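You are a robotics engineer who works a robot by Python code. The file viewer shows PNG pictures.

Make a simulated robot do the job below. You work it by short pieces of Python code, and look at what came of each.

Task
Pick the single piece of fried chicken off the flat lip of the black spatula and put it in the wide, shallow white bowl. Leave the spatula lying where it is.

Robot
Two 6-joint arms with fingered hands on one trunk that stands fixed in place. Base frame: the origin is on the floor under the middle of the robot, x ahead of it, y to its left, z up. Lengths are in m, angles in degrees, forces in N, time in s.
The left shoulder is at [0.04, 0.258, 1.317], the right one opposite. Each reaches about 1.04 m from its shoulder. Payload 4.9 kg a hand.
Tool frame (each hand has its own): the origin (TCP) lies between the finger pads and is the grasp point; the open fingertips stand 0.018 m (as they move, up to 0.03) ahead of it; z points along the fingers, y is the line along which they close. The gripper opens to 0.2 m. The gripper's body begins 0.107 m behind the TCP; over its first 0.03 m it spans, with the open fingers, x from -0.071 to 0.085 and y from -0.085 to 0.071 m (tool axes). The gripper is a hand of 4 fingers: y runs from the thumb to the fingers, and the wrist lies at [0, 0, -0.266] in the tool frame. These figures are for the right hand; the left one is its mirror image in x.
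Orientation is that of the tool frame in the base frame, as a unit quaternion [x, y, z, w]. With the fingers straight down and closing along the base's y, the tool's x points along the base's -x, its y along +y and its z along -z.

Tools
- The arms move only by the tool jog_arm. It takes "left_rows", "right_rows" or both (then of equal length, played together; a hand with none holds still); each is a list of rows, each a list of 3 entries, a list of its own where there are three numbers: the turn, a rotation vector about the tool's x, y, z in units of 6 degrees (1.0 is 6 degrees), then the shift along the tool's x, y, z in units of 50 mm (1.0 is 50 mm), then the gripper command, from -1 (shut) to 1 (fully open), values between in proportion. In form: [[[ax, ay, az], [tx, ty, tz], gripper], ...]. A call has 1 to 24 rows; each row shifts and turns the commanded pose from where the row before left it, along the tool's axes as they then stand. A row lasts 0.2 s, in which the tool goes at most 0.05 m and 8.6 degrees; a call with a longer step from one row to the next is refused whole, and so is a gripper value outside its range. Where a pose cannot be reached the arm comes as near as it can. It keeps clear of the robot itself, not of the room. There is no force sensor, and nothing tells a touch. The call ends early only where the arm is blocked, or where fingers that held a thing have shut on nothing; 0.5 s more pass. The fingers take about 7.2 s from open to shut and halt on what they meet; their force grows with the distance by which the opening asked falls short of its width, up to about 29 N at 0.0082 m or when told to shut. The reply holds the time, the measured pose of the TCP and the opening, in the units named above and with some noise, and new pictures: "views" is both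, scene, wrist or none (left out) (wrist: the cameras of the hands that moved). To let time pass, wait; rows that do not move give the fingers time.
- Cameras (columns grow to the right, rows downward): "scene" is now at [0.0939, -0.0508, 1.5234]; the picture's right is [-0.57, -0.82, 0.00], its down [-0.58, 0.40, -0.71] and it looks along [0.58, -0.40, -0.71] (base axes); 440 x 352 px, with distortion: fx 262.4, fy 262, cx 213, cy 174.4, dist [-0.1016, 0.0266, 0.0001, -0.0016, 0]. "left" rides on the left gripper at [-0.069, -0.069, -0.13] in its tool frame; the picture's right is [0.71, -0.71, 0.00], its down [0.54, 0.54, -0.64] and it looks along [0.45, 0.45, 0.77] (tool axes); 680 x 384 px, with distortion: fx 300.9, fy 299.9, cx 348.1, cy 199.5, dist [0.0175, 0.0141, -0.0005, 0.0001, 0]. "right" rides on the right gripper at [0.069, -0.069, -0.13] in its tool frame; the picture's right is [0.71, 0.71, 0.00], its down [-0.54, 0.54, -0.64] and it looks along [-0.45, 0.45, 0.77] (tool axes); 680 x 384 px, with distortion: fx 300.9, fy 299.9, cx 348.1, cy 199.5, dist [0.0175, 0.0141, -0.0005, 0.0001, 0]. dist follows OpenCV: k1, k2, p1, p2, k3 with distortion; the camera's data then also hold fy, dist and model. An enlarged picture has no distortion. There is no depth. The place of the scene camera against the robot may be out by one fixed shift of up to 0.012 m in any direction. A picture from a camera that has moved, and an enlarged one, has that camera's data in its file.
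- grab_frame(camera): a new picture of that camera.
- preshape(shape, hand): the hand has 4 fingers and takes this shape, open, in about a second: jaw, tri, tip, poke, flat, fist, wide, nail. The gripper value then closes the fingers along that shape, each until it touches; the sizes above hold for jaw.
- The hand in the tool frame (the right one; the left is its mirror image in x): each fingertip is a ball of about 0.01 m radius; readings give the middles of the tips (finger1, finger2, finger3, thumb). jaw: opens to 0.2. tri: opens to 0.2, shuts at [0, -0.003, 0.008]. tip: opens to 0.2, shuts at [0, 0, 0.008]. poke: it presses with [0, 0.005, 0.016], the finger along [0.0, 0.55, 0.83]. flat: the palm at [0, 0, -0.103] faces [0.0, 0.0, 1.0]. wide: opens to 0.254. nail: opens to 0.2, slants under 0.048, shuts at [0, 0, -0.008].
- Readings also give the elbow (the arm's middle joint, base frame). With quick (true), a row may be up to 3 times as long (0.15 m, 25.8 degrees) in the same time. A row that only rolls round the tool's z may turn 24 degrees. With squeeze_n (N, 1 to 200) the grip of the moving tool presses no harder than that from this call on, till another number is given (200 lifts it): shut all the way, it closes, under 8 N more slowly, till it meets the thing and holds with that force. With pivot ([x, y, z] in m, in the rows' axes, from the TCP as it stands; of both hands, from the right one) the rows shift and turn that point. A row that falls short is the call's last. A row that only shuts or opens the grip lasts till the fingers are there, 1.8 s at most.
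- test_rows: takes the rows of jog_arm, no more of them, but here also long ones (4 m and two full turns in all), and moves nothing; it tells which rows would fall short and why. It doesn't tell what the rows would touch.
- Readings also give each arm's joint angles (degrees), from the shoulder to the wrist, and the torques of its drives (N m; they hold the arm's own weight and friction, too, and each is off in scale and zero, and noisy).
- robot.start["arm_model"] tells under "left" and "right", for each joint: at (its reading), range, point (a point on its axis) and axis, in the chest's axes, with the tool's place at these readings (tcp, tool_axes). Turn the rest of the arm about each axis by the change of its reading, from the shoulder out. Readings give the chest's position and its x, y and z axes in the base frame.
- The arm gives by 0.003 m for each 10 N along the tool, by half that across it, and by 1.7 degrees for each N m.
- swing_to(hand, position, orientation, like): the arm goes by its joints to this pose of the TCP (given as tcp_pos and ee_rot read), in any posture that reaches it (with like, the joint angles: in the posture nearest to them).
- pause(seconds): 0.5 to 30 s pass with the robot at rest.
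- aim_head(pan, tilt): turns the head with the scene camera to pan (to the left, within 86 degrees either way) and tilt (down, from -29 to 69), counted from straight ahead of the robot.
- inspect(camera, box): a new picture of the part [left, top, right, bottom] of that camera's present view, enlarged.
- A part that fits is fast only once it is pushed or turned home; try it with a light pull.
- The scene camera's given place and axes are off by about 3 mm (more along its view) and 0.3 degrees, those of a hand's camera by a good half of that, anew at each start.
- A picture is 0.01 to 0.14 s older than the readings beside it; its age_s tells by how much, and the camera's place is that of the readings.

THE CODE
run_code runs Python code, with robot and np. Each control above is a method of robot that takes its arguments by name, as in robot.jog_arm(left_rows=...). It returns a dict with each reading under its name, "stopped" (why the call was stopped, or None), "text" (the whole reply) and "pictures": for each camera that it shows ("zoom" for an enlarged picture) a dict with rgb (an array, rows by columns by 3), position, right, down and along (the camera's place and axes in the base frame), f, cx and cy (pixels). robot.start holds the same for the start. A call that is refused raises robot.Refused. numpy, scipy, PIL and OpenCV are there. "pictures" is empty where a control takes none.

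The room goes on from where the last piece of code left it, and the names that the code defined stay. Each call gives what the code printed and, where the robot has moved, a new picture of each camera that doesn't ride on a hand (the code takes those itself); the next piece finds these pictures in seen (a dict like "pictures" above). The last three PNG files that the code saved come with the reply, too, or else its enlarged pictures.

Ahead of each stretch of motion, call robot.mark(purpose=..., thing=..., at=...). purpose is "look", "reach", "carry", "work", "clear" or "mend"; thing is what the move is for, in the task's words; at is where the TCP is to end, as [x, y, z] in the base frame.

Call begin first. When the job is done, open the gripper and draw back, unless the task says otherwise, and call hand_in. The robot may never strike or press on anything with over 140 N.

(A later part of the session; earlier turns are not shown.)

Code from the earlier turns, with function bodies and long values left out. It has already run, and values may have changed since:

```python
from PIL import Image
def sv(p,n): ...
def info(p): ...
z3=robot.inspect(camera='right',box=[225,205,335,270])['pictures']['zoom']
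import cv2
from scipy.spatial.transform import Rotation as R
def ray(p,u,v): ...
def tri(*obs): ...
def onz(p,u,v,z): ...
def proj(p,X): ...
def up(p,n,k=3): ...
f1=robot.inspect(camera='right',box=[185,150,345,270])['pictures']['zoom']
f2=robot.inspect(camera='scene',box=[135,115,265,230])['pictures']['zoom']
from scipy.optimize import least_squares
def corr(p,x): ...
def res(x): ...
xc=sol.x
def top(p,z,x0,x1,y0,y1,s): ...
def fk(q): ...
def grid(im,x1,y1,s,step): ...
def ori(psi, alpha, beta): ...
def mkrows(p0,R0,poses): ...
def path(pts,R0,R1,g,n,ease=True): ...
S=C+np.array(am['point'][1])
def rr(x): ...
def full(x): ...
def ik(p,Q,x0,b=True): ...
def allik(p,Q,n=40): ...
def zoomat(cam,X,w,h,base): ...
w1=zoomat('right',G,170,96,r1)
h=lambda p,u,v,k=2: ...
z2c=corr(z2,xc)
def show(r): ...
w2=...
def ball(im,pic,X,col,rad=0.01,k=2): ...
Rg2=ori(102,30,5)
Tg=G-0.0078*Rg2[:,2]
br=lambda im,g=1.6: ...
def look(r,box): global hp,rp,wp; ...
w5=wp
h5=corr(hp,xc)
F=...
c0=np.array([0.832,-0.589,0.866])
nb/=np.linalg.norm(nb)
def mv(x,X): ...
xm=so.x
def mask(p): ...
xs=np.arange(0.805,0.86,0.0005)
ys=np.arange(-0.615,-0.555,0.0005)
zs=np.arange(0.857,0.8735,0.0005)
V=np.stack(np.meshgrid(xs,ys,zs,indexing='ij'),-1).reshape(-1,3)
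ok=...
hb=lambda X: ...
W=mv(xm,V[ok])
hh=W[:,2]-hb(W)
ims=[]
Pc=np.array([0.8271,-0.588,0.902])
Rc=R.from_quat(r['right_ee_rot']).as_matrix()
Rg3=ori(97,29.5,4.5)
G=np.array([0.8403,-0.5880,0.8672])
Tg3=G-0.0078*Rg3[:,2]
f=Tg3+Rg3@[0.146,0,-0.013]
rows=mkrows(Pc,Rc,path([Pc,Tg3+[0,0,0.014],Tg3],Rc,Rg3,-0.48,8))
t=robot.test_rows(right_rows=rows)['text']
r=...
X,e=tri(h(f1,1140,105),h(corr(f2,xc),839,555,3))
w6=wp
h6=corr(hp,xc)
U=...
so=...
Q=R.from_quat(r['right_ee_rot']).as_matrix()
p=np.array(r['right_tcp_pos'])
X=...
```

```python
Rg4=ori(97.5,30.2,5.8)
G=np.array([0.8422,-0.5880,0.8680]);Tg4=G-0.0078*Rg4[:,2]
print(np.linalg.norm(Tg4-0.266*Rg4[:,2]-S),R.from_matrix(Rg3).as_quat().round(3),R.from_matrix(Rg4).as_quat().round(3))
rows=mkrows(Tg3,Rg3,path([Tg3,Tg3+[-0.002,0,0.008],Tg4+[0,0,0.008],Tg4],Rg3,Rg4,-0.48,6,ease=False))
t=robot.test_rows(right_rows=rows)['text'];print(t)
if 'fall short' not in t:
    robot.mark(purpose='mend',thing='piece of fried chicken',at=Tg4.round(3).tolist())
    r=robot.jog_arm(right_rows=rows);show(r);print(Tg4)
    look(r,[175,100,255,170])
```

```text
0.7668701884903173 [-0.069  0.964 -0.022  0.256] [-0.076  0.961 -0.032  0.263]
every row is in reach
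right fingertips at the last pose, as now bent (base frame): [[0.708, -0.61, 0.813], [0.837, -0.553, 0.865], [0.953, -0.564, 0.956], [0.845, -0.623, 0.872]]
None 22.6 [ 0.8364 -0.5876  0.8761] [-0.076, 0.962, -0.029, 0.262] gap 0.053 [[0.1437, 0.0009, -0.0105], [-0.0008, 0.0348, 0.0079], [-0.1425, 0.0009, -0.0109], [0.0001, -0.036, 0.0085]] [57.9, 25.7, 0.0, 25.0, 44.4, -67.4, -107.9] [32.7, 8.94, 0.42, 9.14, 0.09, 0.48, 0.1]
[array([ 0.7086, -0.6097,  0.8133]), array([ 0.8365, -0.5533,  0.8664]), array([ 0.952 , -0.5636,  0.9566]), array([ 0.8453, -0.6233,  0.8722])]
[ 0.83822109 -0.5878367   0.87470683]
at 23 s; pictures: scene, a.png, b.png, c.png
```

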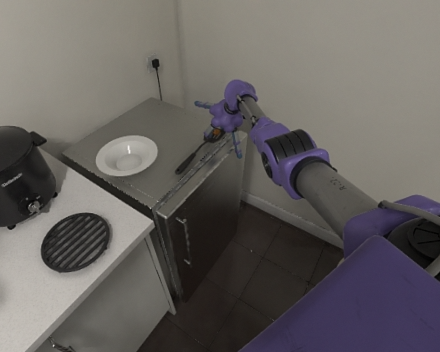

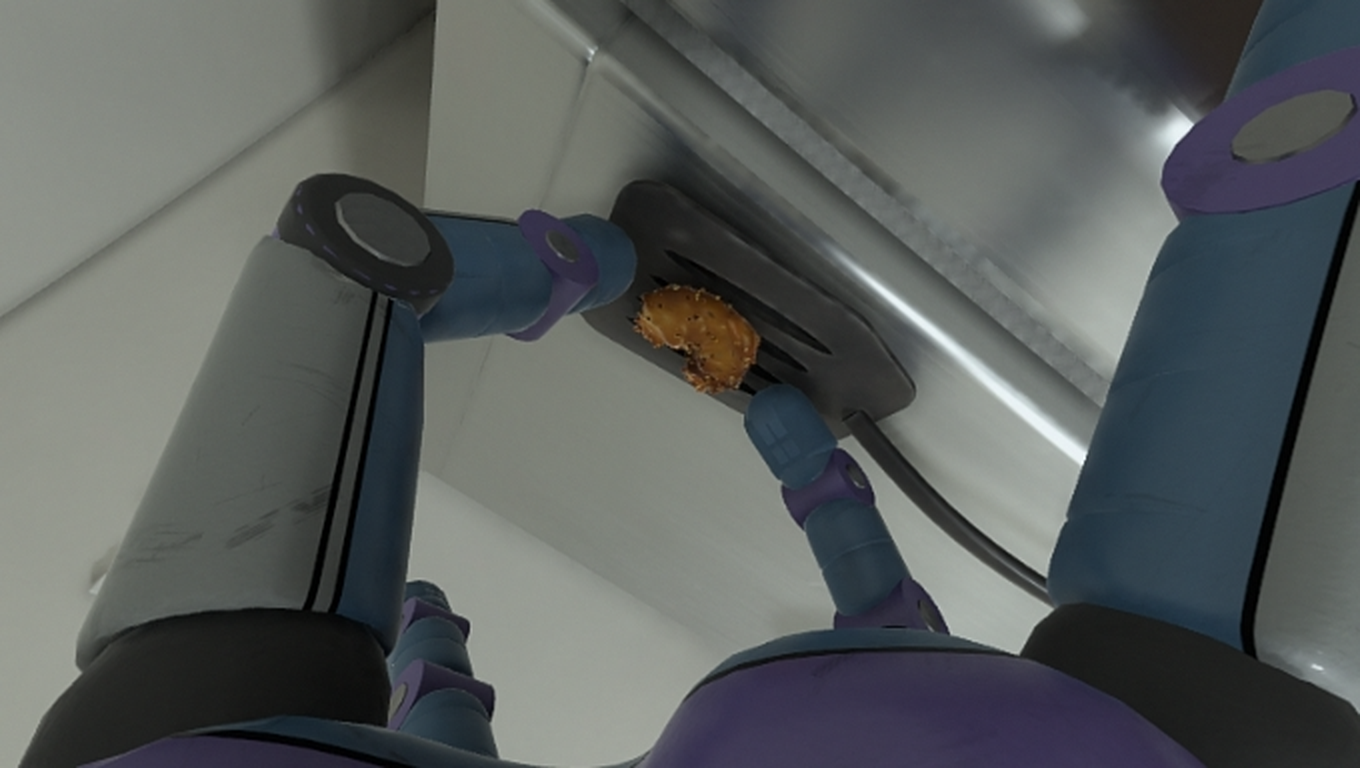

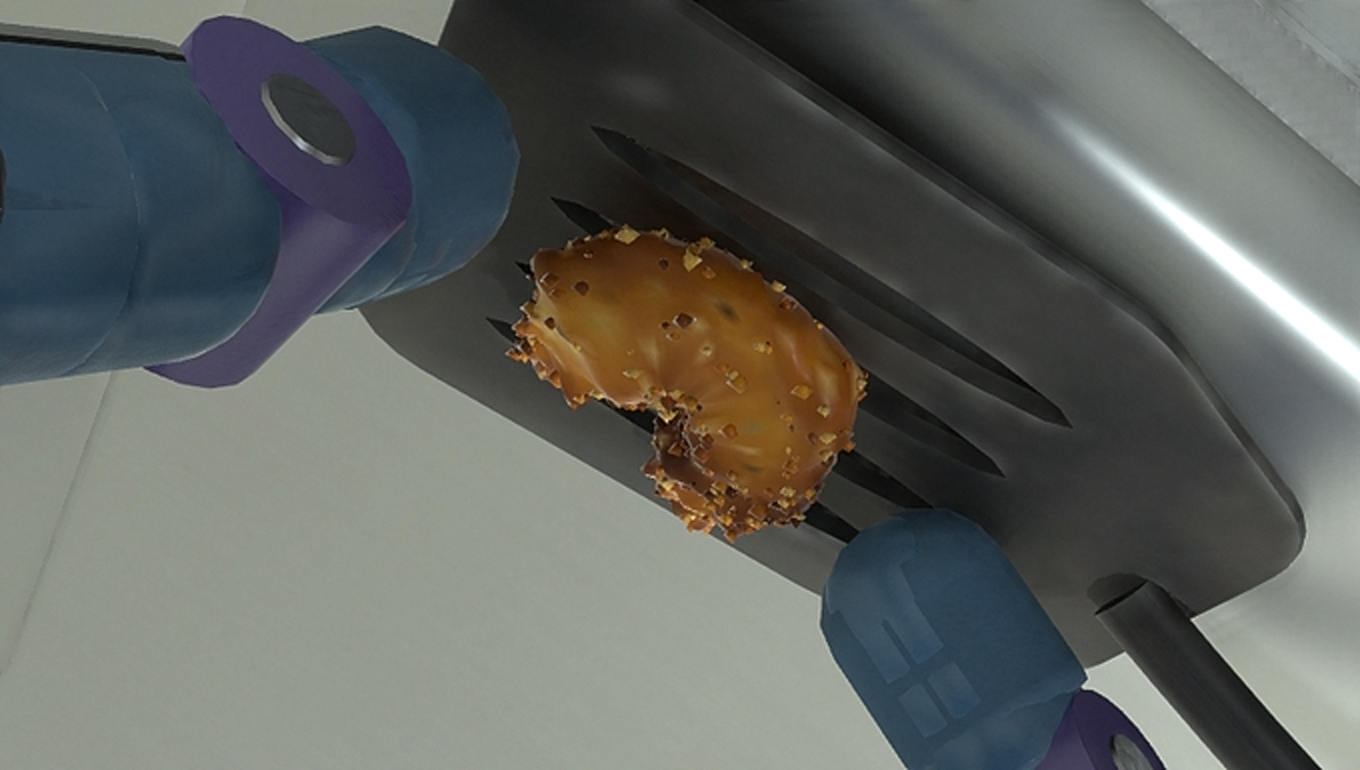

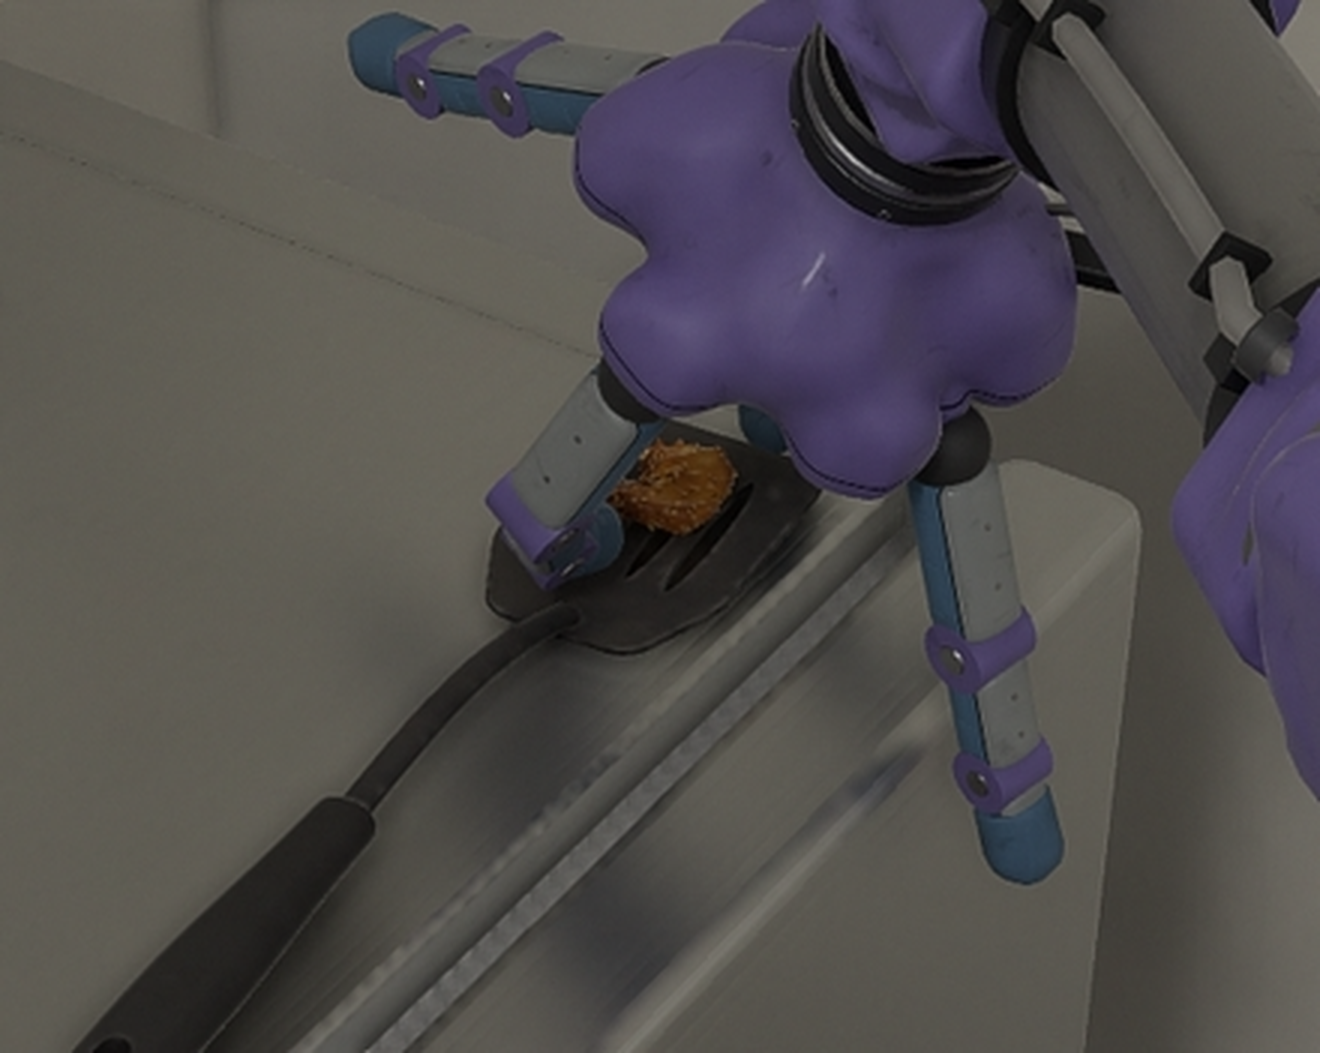

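```python
r=robot.jog_arm(right_rows=[[[0,0,0],[0,0,0],-0.72]],squeeze_n=3);show(r)
look(r,[165,100,255,180])
```

```text
None 23.9 [ 0.8369 -0.5869  0.8751] [-0.075, 0.962, -0.03, 0.262] gap 0.0344 [[0.1376, 0.0, -0.0054], [-0.0007, 0.0224, 0.0073], [-0.1388, -0.0001, -0.0071], [-0.0003, -0.0247, 0.0065]] [57.9, 25.7, 0.0, 25.0, 44.4, -67.3, -107.8] [33.33, 9.31, 0.72, 9.44, -0.01, 0.62, 0.07]
[array([ 0.717 , -0.6088,  0.811 ]), array([ 0.8383, -0.5648,  0.867 ]), array([ 0.9515, -0.5647,  0.9505]), array([ 0.8436, -0.6113,  0.872 ])]
at 24 s; pictures: scene, a.png, b.png, c.png
```

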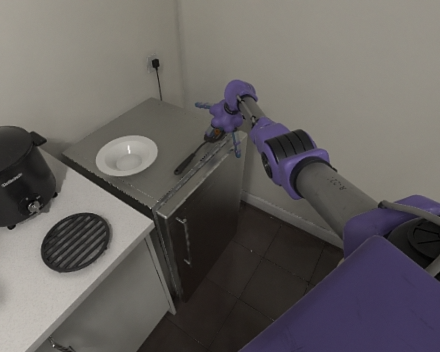

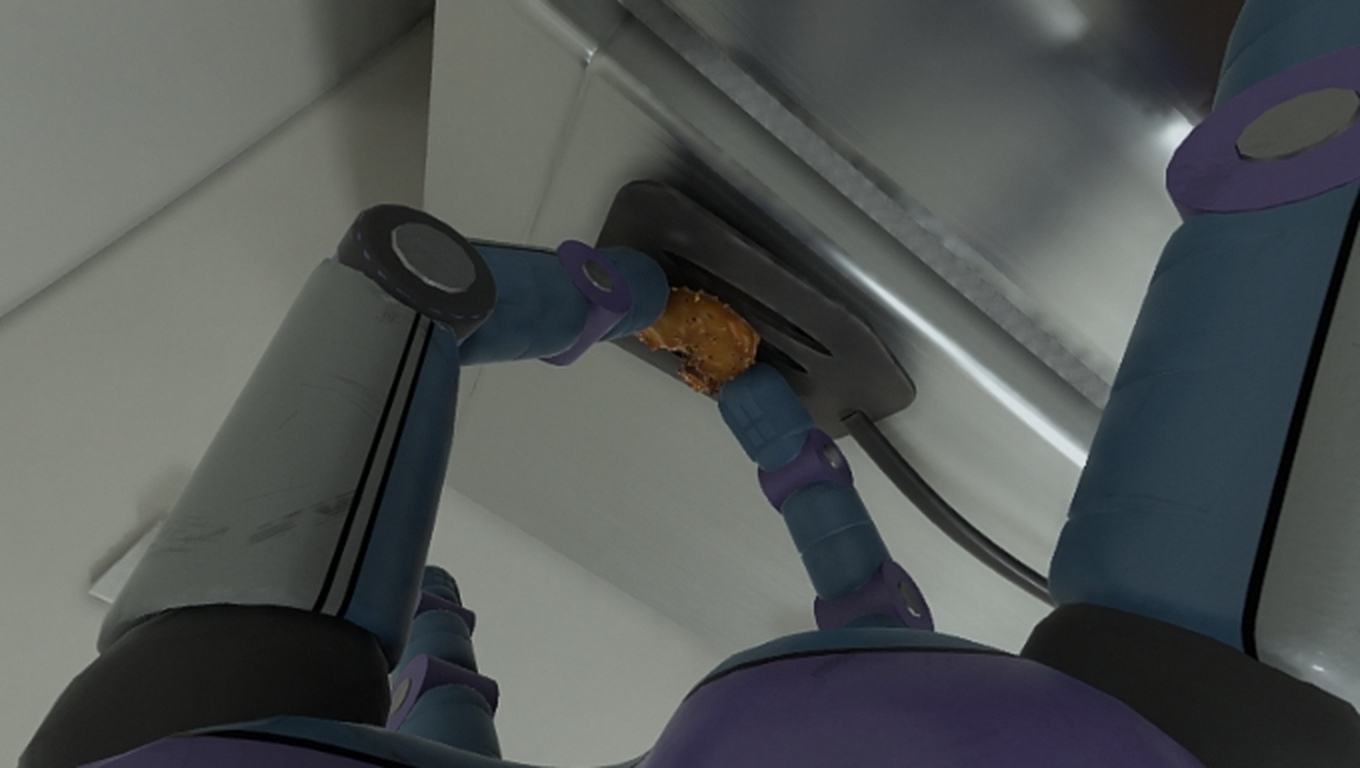

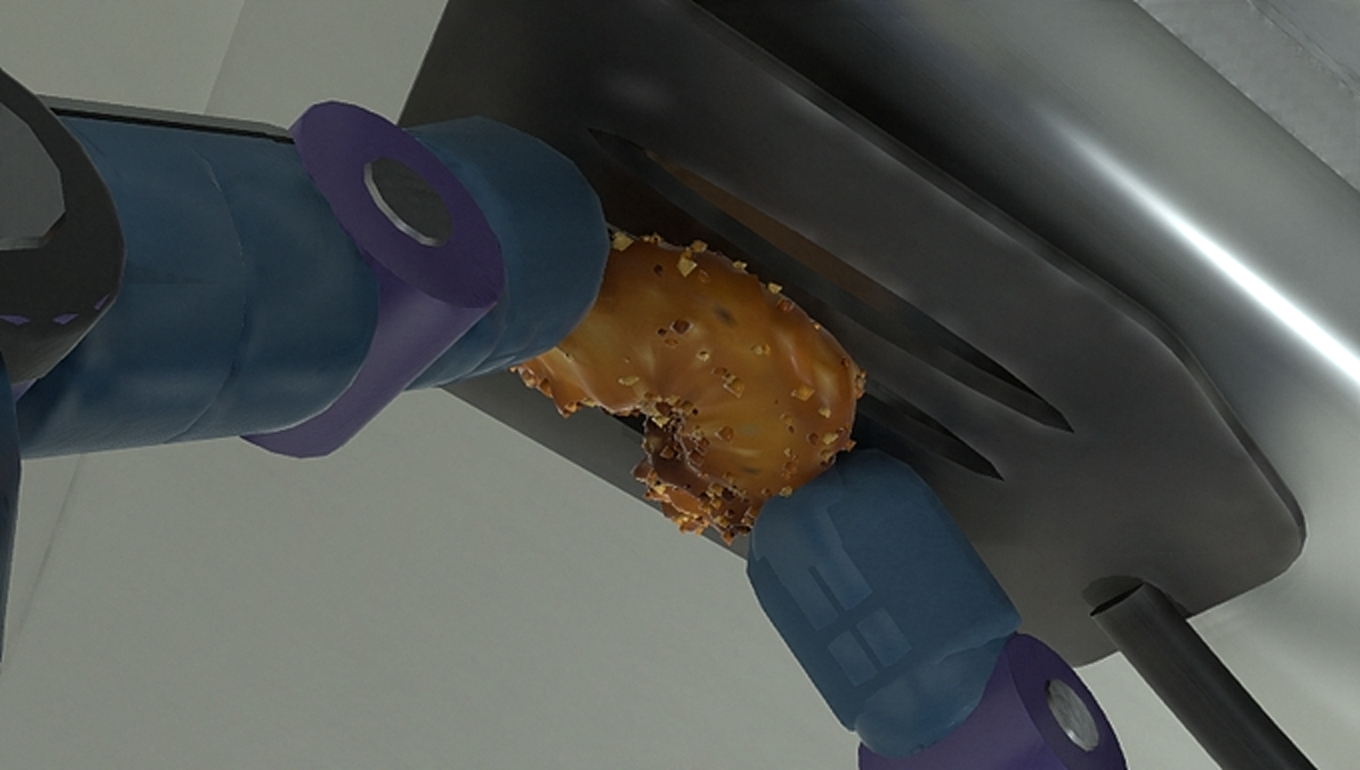

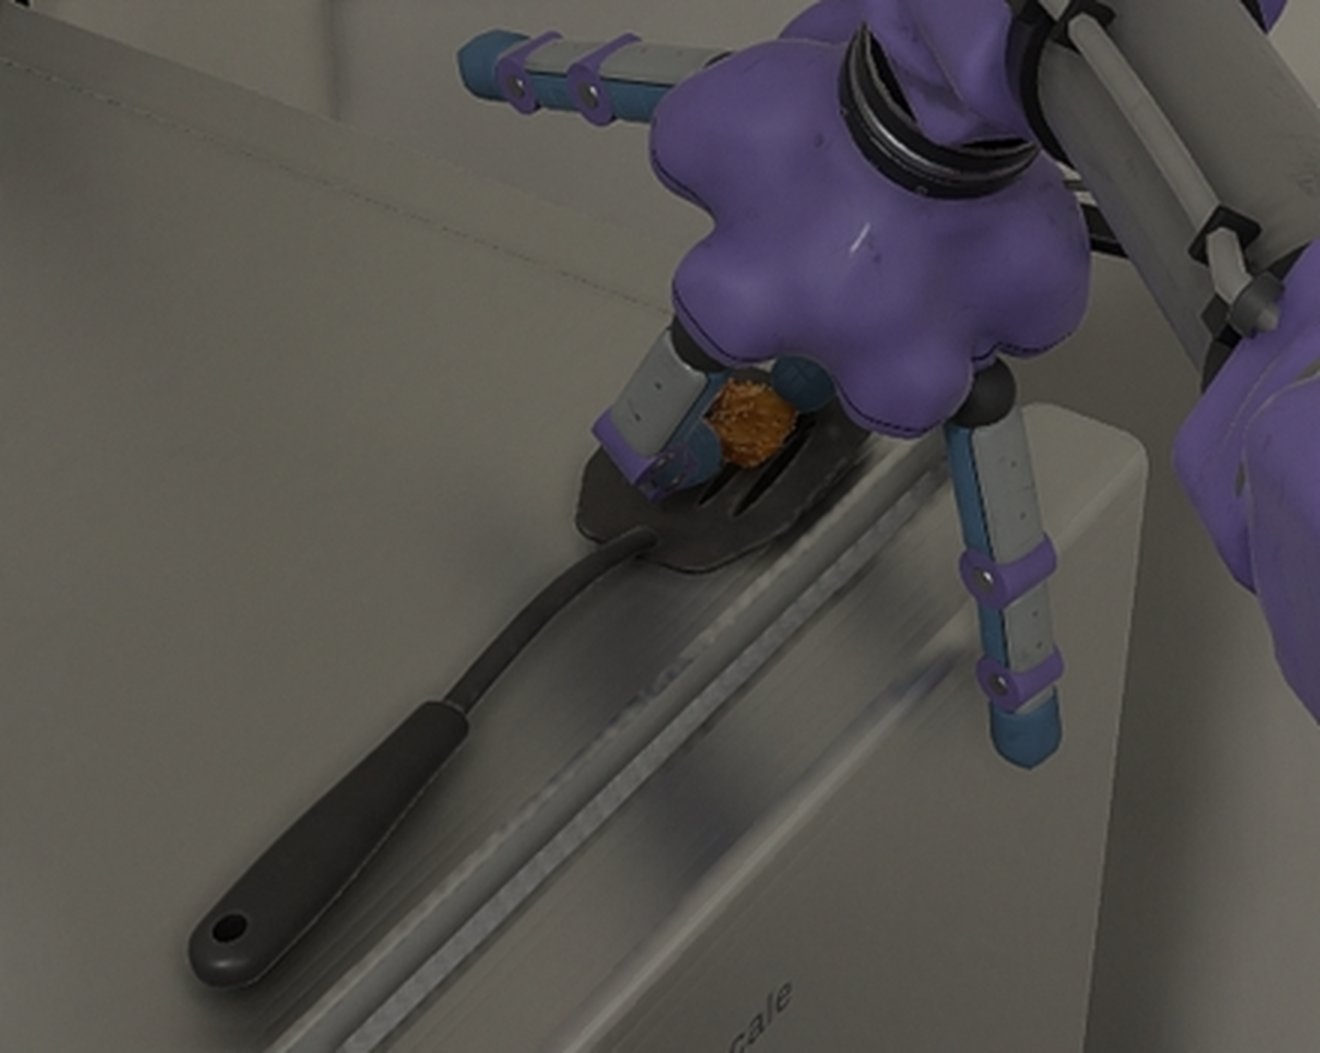

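```python
robot.mark(purpose='carry',thing='piece of fried chicken',at=[0.872,-0.213,0.885])
T5=Tg4+np.array([-0.004,0,0.03])
r=robot.jog_arm(right_rows=mkrows(Tg4,Rg4,path([Tg4,Tg4+[0,0,0.015],T5],Rg4,Rg4,-0.72,7)));show(r)
look(r,[165,100,255,180])
```

```text
stopped in row 7 (right hand): the held thing left the tool; the commanded pose is now the measured one 25.7 [ 0.834  -0.5884  0.9061] [-0.075, 0.962, -0.032, 0.262] gap 0.029 [[0.1452, 0.0, -0.0133], [0.0, 0.0241, 0.0078], [-0.1465, -0.0001, -0.0124], [0.0, -0.0232, 0.0081]] [54.6, 26.8, 0.0, 34.7, 47.0, -74.8, -102.2] [33.53, 10.56, 0.66, 9.49, 0.26, 0.61, 0.14]
[array([ 0.7036, -0.6115,  0.8451]), array([ 0.8349, -0.5648,  0.897 ]), array([ 0.9525, -0.5646,  0.9899]), array([ 0.8411, -0.6115,  0.9015])]
at 26 s; pictures: scene, a.png, b.png, c.png
```

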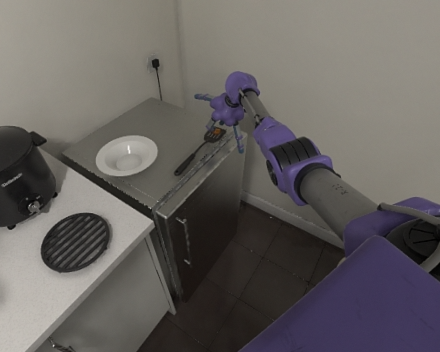

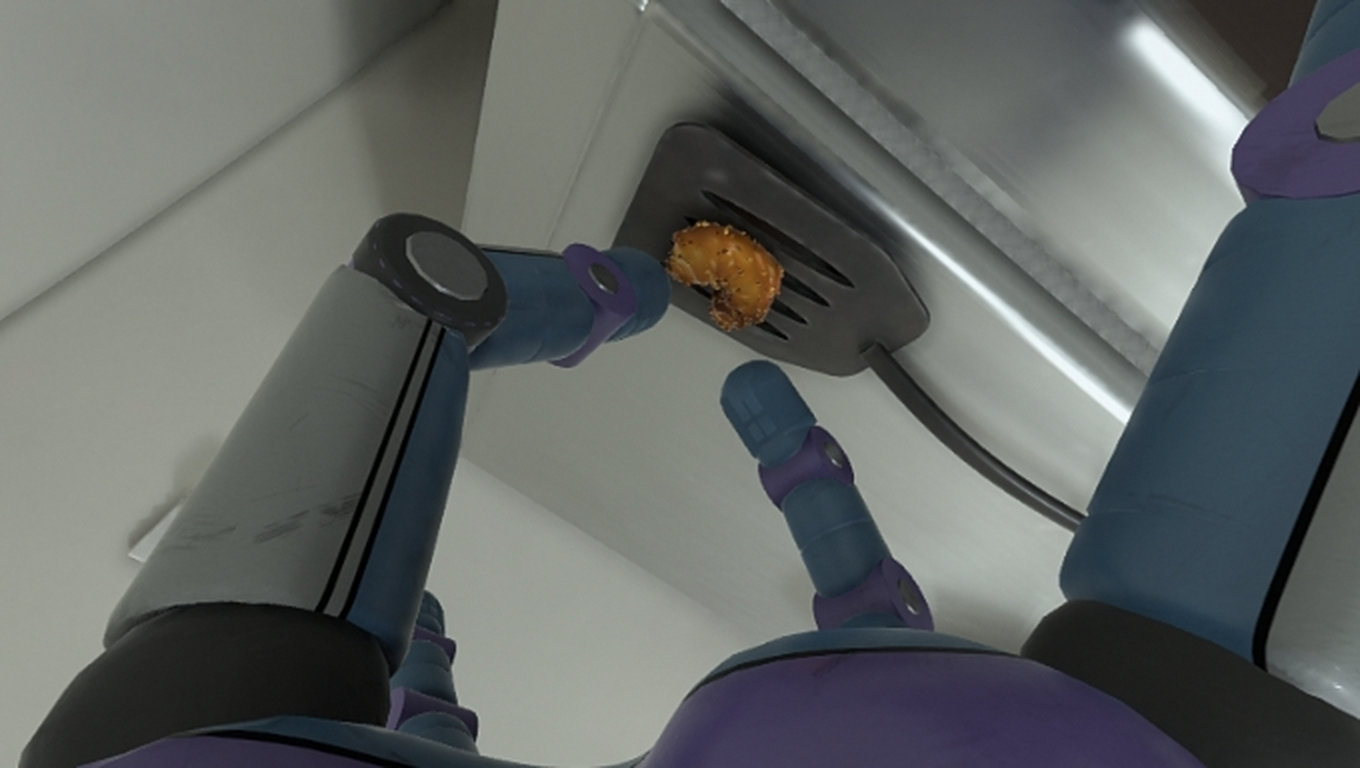

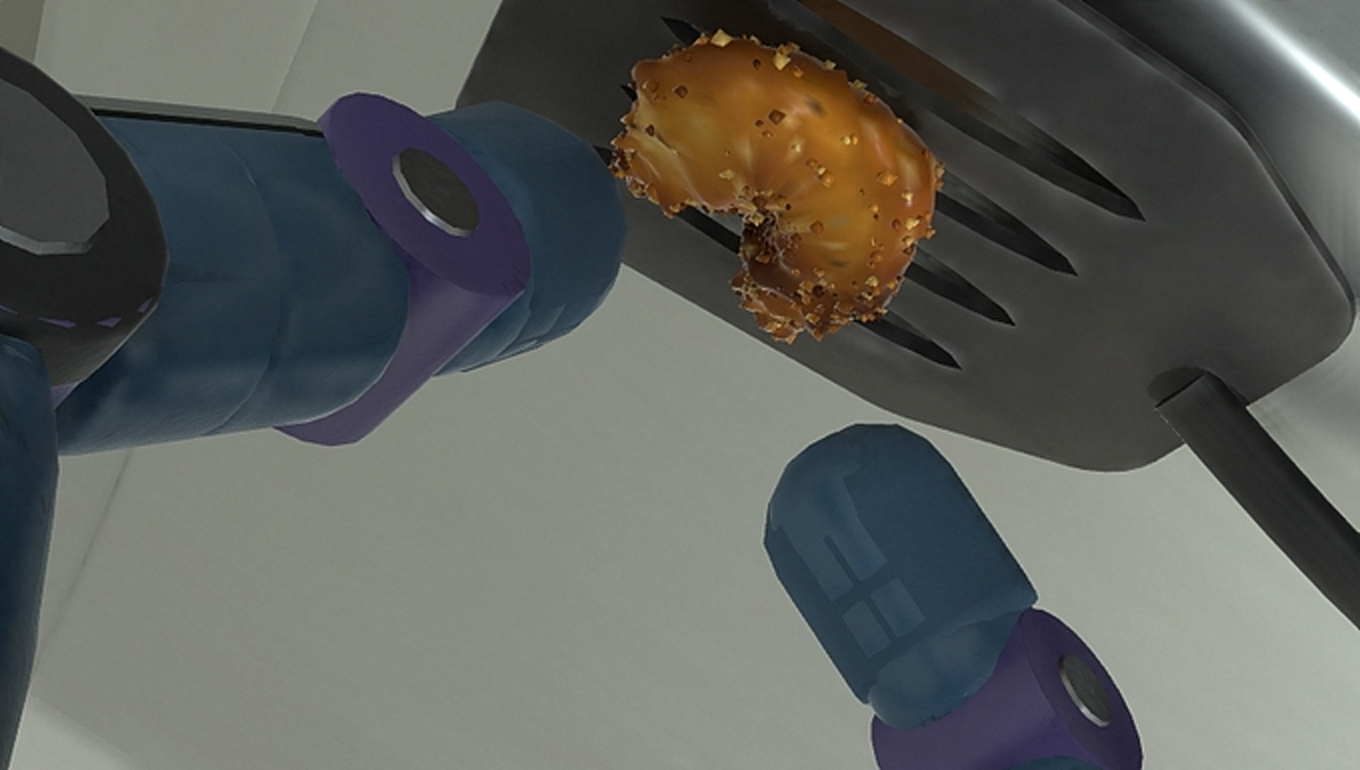

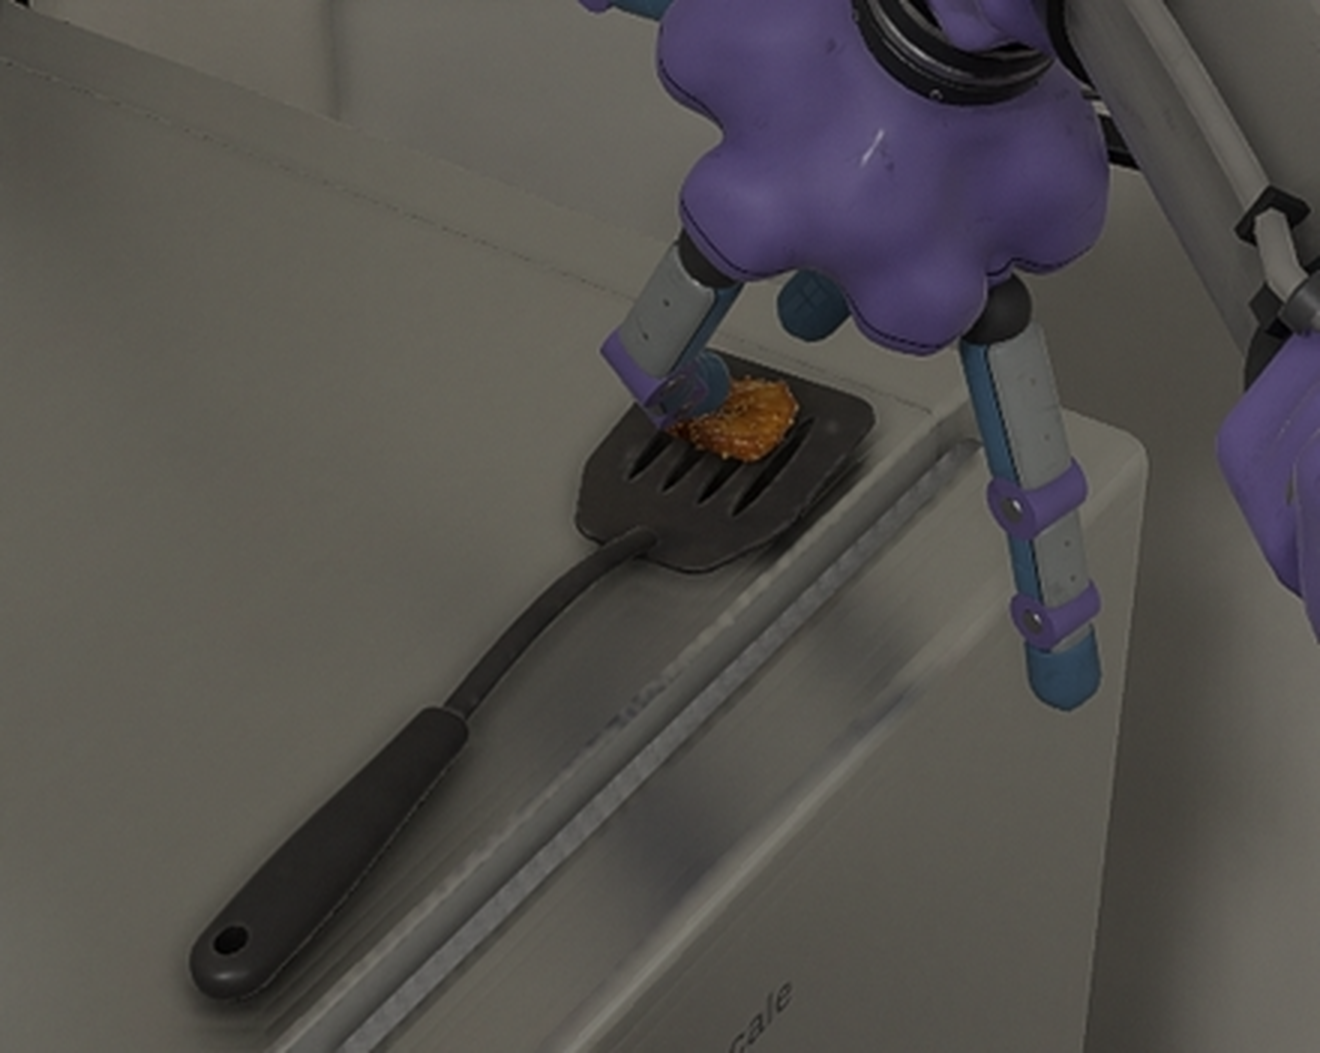

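```python
w7=wp;h7=corr(hp,xc)
U=[(814,105),(777,117),(681,91),(848,140),(886,178),(912,221),(811,225),(725,174),(838,263),(783,59),(720,38),(610,168)]
so=least_squares(lambda x:np.concatenate([proj(w7,mv(x,X))-(np.array(u)/2-.5) for (X,_),u in zip(F,U)]),xm);xm=so.x;print(xm[:2],np.degrees(xm[2]))
print('handle hole',onz(*h(h7,231,940,3),0.868),'was [0.7362,-0.3282]')
wb=zoomat('right',np.array([0.835,-0.585,0.86]),260,190,rp)
a=grid(br(top(wb,0.860,0.77,0.90,-0.65,-0.52,0.0002)),0.90,-0.52,0.0002,0.01)
b=grid(br(top(h7,0.860,0.77,0.90,-0.65,-0.52,0.0002)),0.90,-0.52,0.0002,0.01)
W=mv(xm,V[ok]);hh=W[:,2]-hb(W)
for im in(a,b):
    m=np.zeros(im.shape[:2],'u1')
    for X in W[np.abs(hh-0.0075)<0.0005]:cv2.circle(m,(int((-0.52-X[1])/0.0002),int((0.90-X[0])/0.0002)),2,255,-1)
    cv2.drawContours(im,cv2.findContours(m,cv2.RETR_EXTERNAL,cv2.CHAIN_APPROX_NONE)[0],-1,(255,0,0),1)
Image.fromarray(np.hstack([a,b])).save('a.png')
from scipy.optimize import brentq
nd=np.array([-0.932,-0.363])
def plan(G,psi,beta,tz,wd=0.7655):
    al=brentq(lambda a:np.linalg.norm(G-(0.266+tz)*ori(psi,a,beta)[:,2]-S)-wd,10,55)
    Q=ori(psi,al,beta);T=G-tz*Q[:,2]
    J=np.array([T+Q@j for j in([0.146,0,-0.013],[0.129,0,-0.031],[0.100,0,-0.0625],[0.057,0,-0.11])])
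    dd=(J[:,:2]-[0.7747,-0.7097])@nd-0.001
    return round(al,1),round(np.interp(0.842,J[:,2],dd)-0.011,4)
for Gx in([0.842,-0.588],[0.833,-0.586],[0.827,-0.585],[0.822,-0.583]):
    print(Gx,[(psi,plan(np.array(Gx+[0.87]),psi,5,-0.008)) for psi in(90,97,104,111)],'tip',plan(np.array(Gx+[0.87]),97.5,5.8,0.008))
```

```text
[ 0.00840586 -0.00213429] -17.84841173288987
handle hole [ 0.7246 -0.3342  0.868 ] was [0.7362,-0.3282]
Traceback (most recent call last):
  File "code24", line 23, in <module>
    print(Gx,[(psi,plan(np.array(Gx+[0.87]),psi,5,-0.008)) for psi in(90,97,104,111)],'tip',plan(np.array(Gx+[0.87]),97.5,5.8,0.008))
                   ~~~~^^^^^^^^^^^^^^^^^^^^^^^^^^^^^^^^^^
  File "code24", line 17, in plan
    al=brentq(lambda a:np.linalg.norm(G-(0.266+tz)*ori(psi,a,beta)[:,2]-S)-wd,10,55)
ValueError: f(a) and f(b) must have different signs
at 26 s; pictures: a.png
```

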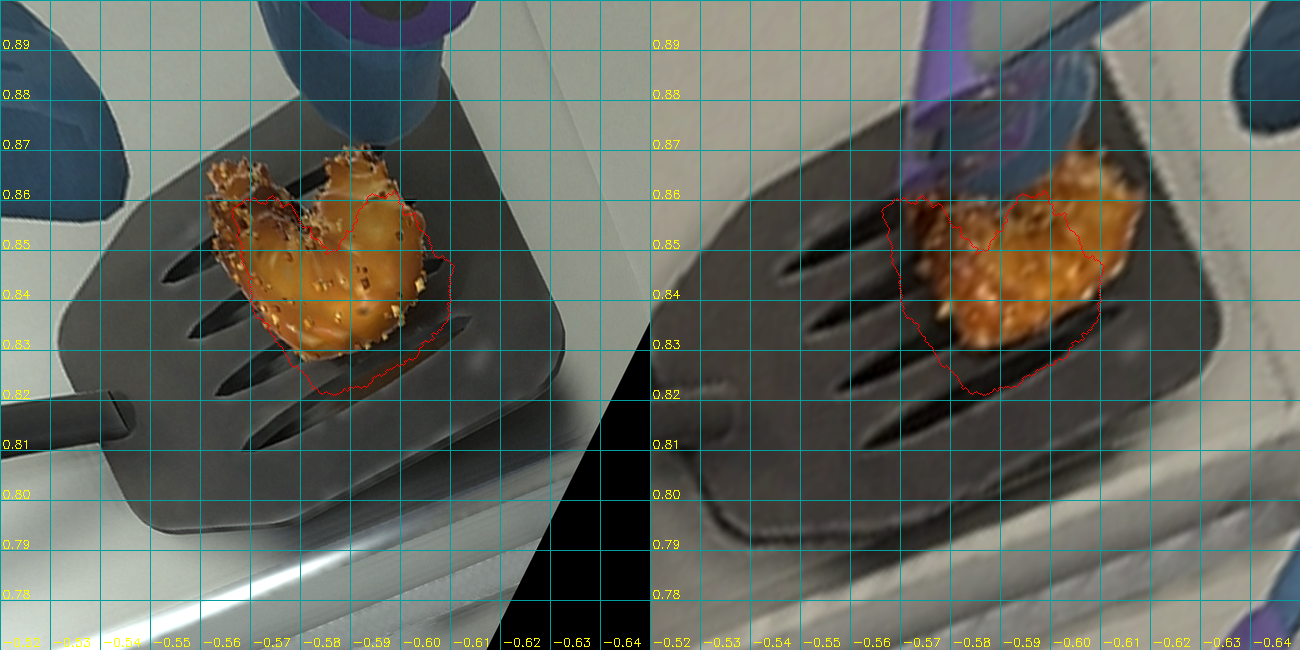

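```python
def pl(*a):
    try:return tuple(float(v) for v in plan(*a))
    except ValueError:return None
for Gx in([0.841,-0.590],[0.833,-0.586],[0.827,-0.583],[0.822,-0.581]):
    for be in(5,9):
        print(Gx,be,[(psi,pl(np.array(Gx+[0.87]),psi,be,-0.008)) for psi in(85,90,97,104)],'tip',pl(np.array(Gx+[0.87]),97.5,5.8,0.008))
ft=zoomat('right',np.array(r['right_tcp_pos'])+Rg4@[0,0.024,0.008],114,64,rp);Image.fromarray(br(ft['rgb'],1.8)).save('a.png')
ft=robot.inspect(camera='scene',box=[220,135,255,160])['pictures']['zoom'];up(ft,'b.png',2)
```

```text
[0.841, -0.59] 5 [(85, (31.9, -0.0106)), (90, (33.1, -0.0075)), (97, (36.1, -0.0057)), (104, (43.1, -0.0075))] tip (30.4, 0.01)
[0.841, -0.59] 9 [(85, (30.4, -0.0084)), (90, (30.9, -0.005)), (97, (32.6, -0.0025)), (104, (36.5, -0.0034))] tip (30.4, 0.01)
[0.833, -0.586] 5 [(85, (28.9, -0.002)), (90, (29.7, 0.0013)), (97, (32.0, 0.0035)), (104, (36.6, 0.0023))] tip (27.1, 0.0194)
[0.833, -0.586] 9 [(85, (27.4, 0.0003)), (90, (27.7, 0.004)), (97, (28.8, 0.0069)), (104, (31.4, 0.0067))] tip (27.1, 0.0194)
[0.827, -0.583] 5 [(85, (26.7, 0.0046)), (90, (27.4, 0.008)), (97, (29.2, 0.0105)), (104, (32.8, 0.0097))] tip (24.8, 0.0266)
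[0.827, -0.583] 9 [(85, (25.3, 0.0069)), (90, (25.4, 0.0108)), (97, (26.2, 0.0141)), (104, (28.2, 0.0143))] tip (24.8, 0.0266)
[0.822, -0.581] 5 [(85, (25.0, 0.0102)), (90, (25.6, 0.0138)), (97, (27.2, 0.0165)), (104, (30.1, 0.016))] tip (23.1, 0.0328)
[0.822, -0.581] 9 [(85, (23.7, 0.0126)), (90, (23.7, 0.0167)), (97, (24.3, 0.0202)), (104, (25.8, 0.0207))] tip (23.1, 0.0328)
at 26 s; pictures: a.png, b.png
```

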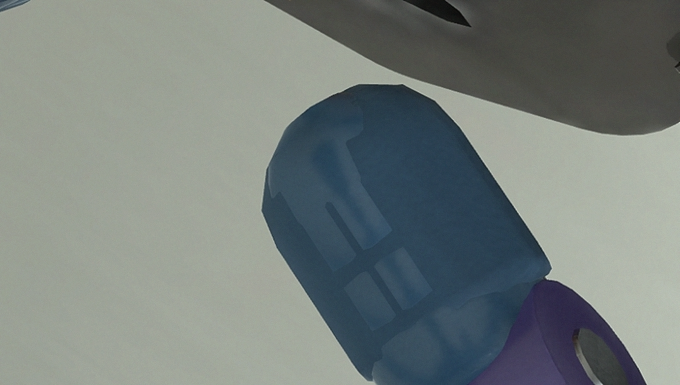

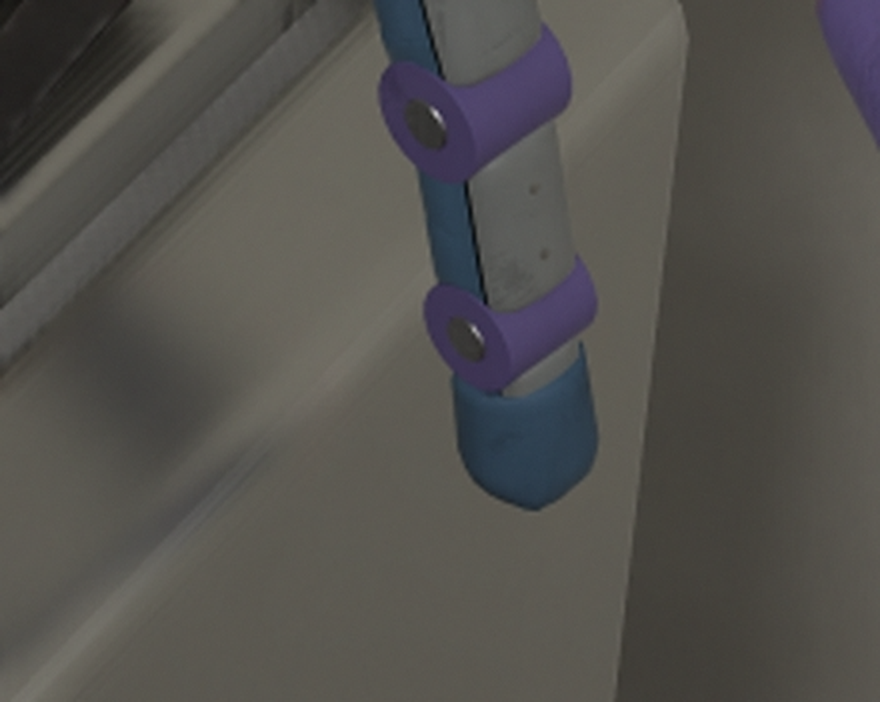

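```python
Pc=np.array([0.834,-0.5884,0.9058]);Rc=R.from_quat(r['right_ee_rot']).as_matrix()
Rg5=ori(96,30.2,5.5)
G=np.array([0.8425,-0.5895,0.8700]);Tg5=G-0.0078*Rg5[:,2]
print(np.linalg.norm(Tg5-0.266*Rg5[:,2]-S))
rows=mkrows(Pc,Rc,path([Pc,Tg5+[0,0,0.02],Tg5],Rc,Rg5,-0.49,9))
robot.mark(purpose='mend',thing='piece of fried chicken',at=Tg5.round(3).tolist())
r=robot.jog_arm(right_rows=rows);show(r);print(Tg5)
if r['stopped'] is None and np.linalg.norm(np.array(r['right_tcp_pos'])-Tg5)<0.003:
    r=robot.jog_arm(right_rows=[[[0,0,0],[0,0,0],-0.70]],squeeze_n=1.5);show(r)
look(r,[165,100,255,180])
```

```text
0.7664361444413891
None 27.9 [ 0.8375 -0.5884  0.8777] [-0.063, 0.962, -0.032, 0.263] gap 0.0497 [[0.1458, 0.0003, -0.0134], [0.0001, 0.0339, 0.0089], [-0.146, -0.0002, -0.0136], [-0.0001, -0.0354, 0.0079]] [57.6, 25.6, 0.0, 25.8, 43.7, -67.5, -105.8] [33.29, 8.75, 0.89, 8.97, 0.14, 0.58, 0.01]
[array([ 0.7062, -0.6079,  0.816 ]), array([ 0.8384, -0.5551,  0.8668]), array([ 0.9552, -0.568 ,  0.9627]), array([ 0.8453, -0.6237,  0.8743])]
[ 0.8385304  -0.58926753  0.87671031]
None 29.3 [ 0.8374 -0.5884  0.8774] [-0.063, 0.962, -0.034, 0.262] gap 0.0335 [[0.14, -0.0003, -0.0085], [0.0002, 0.0237, 0.0067], [-0.1393, 0.0002, -0.0081], [0.0001, -0.0262, 0.0071]] [57.6, 25.6, 0.0, 25.8, 43.6, -67.5, -105.8] [32.86, 8.97, 0.61, 9.17, -0.09, 0.59, 0.06]
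[array([ 0.7135, -0.6079,  0.8147]), array([ 0.8382, -0.5652,  0.8692]), array([ 0.9523, -0.5686,  0.954 ]), array([ 0.8436, -0.6146,  0.8738])]
at 29 s; pictures: scene, a.png, b.png, c.png
```

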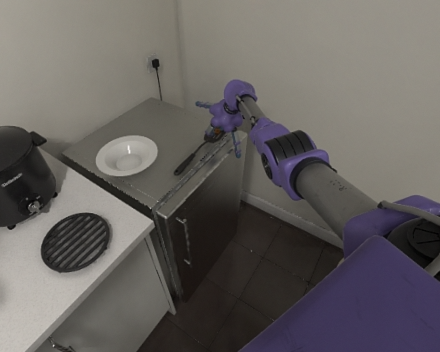

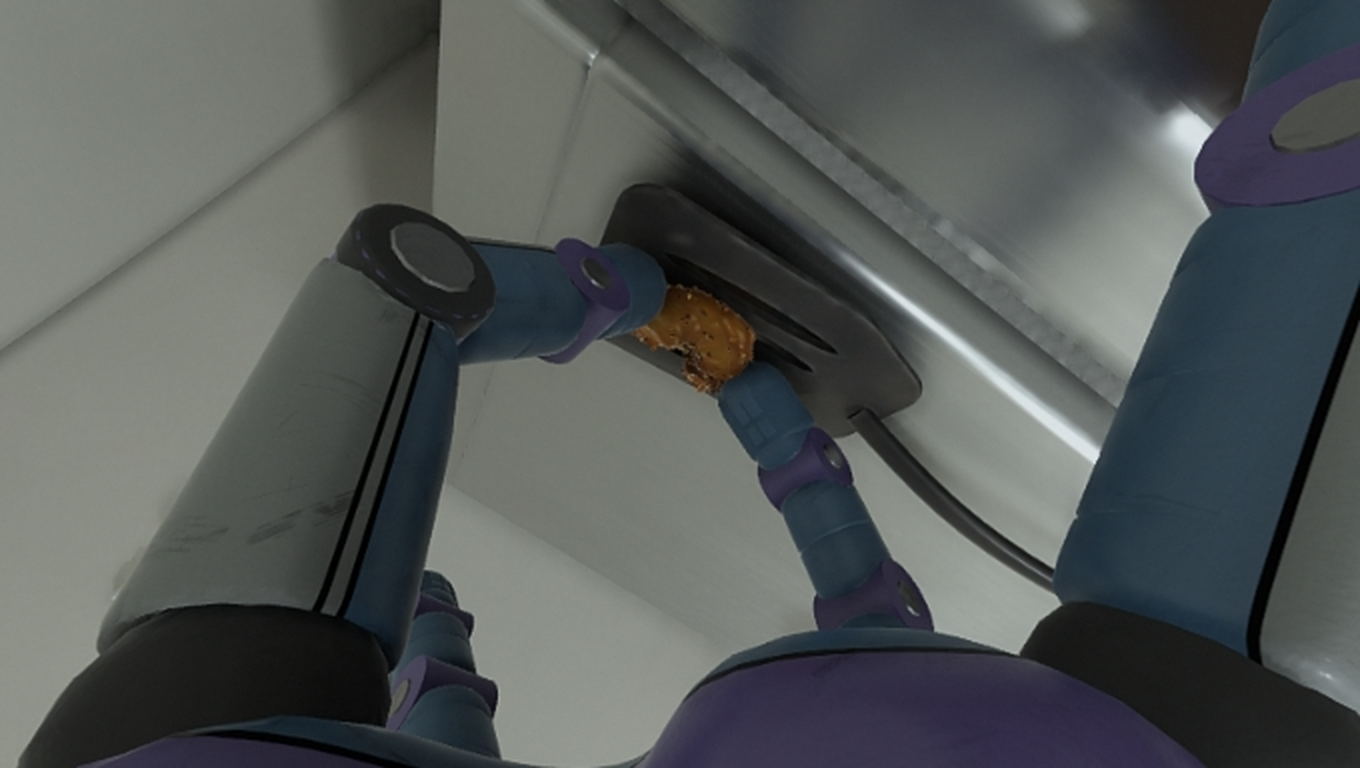

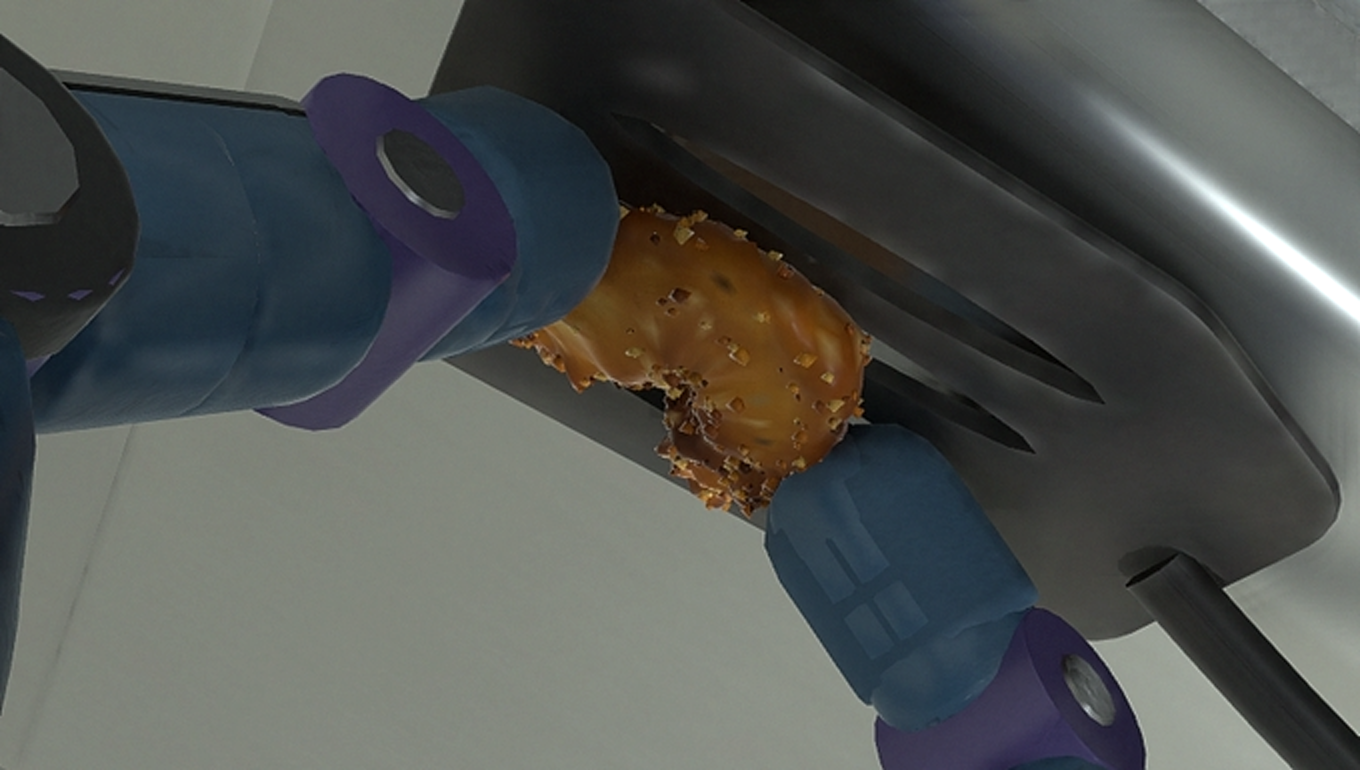

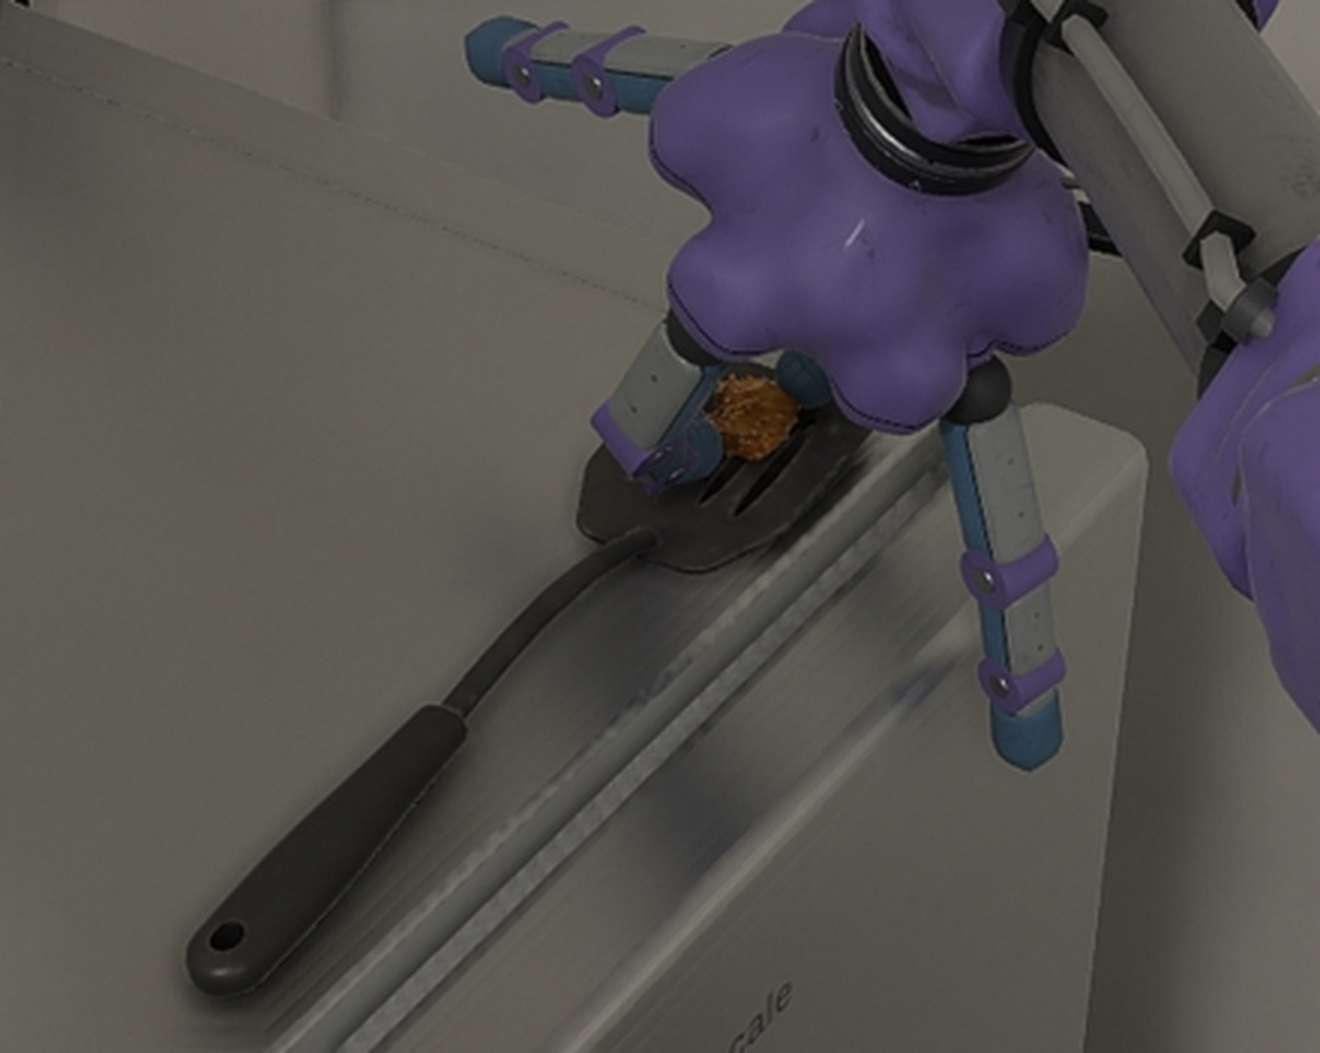

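```python
T6=Tg5+np.array([-0.018,0.008,-0.0005])
robot.mark(purpose='mend',thing='piece of fried chicken',at=T6.round(3).tolist())
r=robot.jog_arm(right_rows=mkrows(Tg5,Rg5,path([Tg5,T6],Rg5,Rg5,-0.70,6)));show(r)
look(r,[165,100,255,180])
```

```text
None 31.0 [ 0.8185 -0.5793  0.8768] [-0.063, 0.962, -0.034, 0.262] gap 0.0335 [[0.1429, 0.0003, -0.0095], [0.0002, 0.0237, 0.0067], [-0.1391, -0.0001, -0.0067], [0.0001, -0.0262, 0.0071]] [48.8, 26.7, 0.0, 40.5, 47.3, -74.2, -98.8] [33.47, 11.56, 0.38, 9.36, 0.29, 0.74, 0.06]
[array([ 0.6915, -0.5986,  0.8135]), array([ 0.8193, -0.5561,  0.8686]), array([ 0.934 , -0.5598,  0.9522]), array([ 0.8247, -0.6055,  0.8732])]
at 31 s; pictures: scene, a.png, b.png, c.png
```

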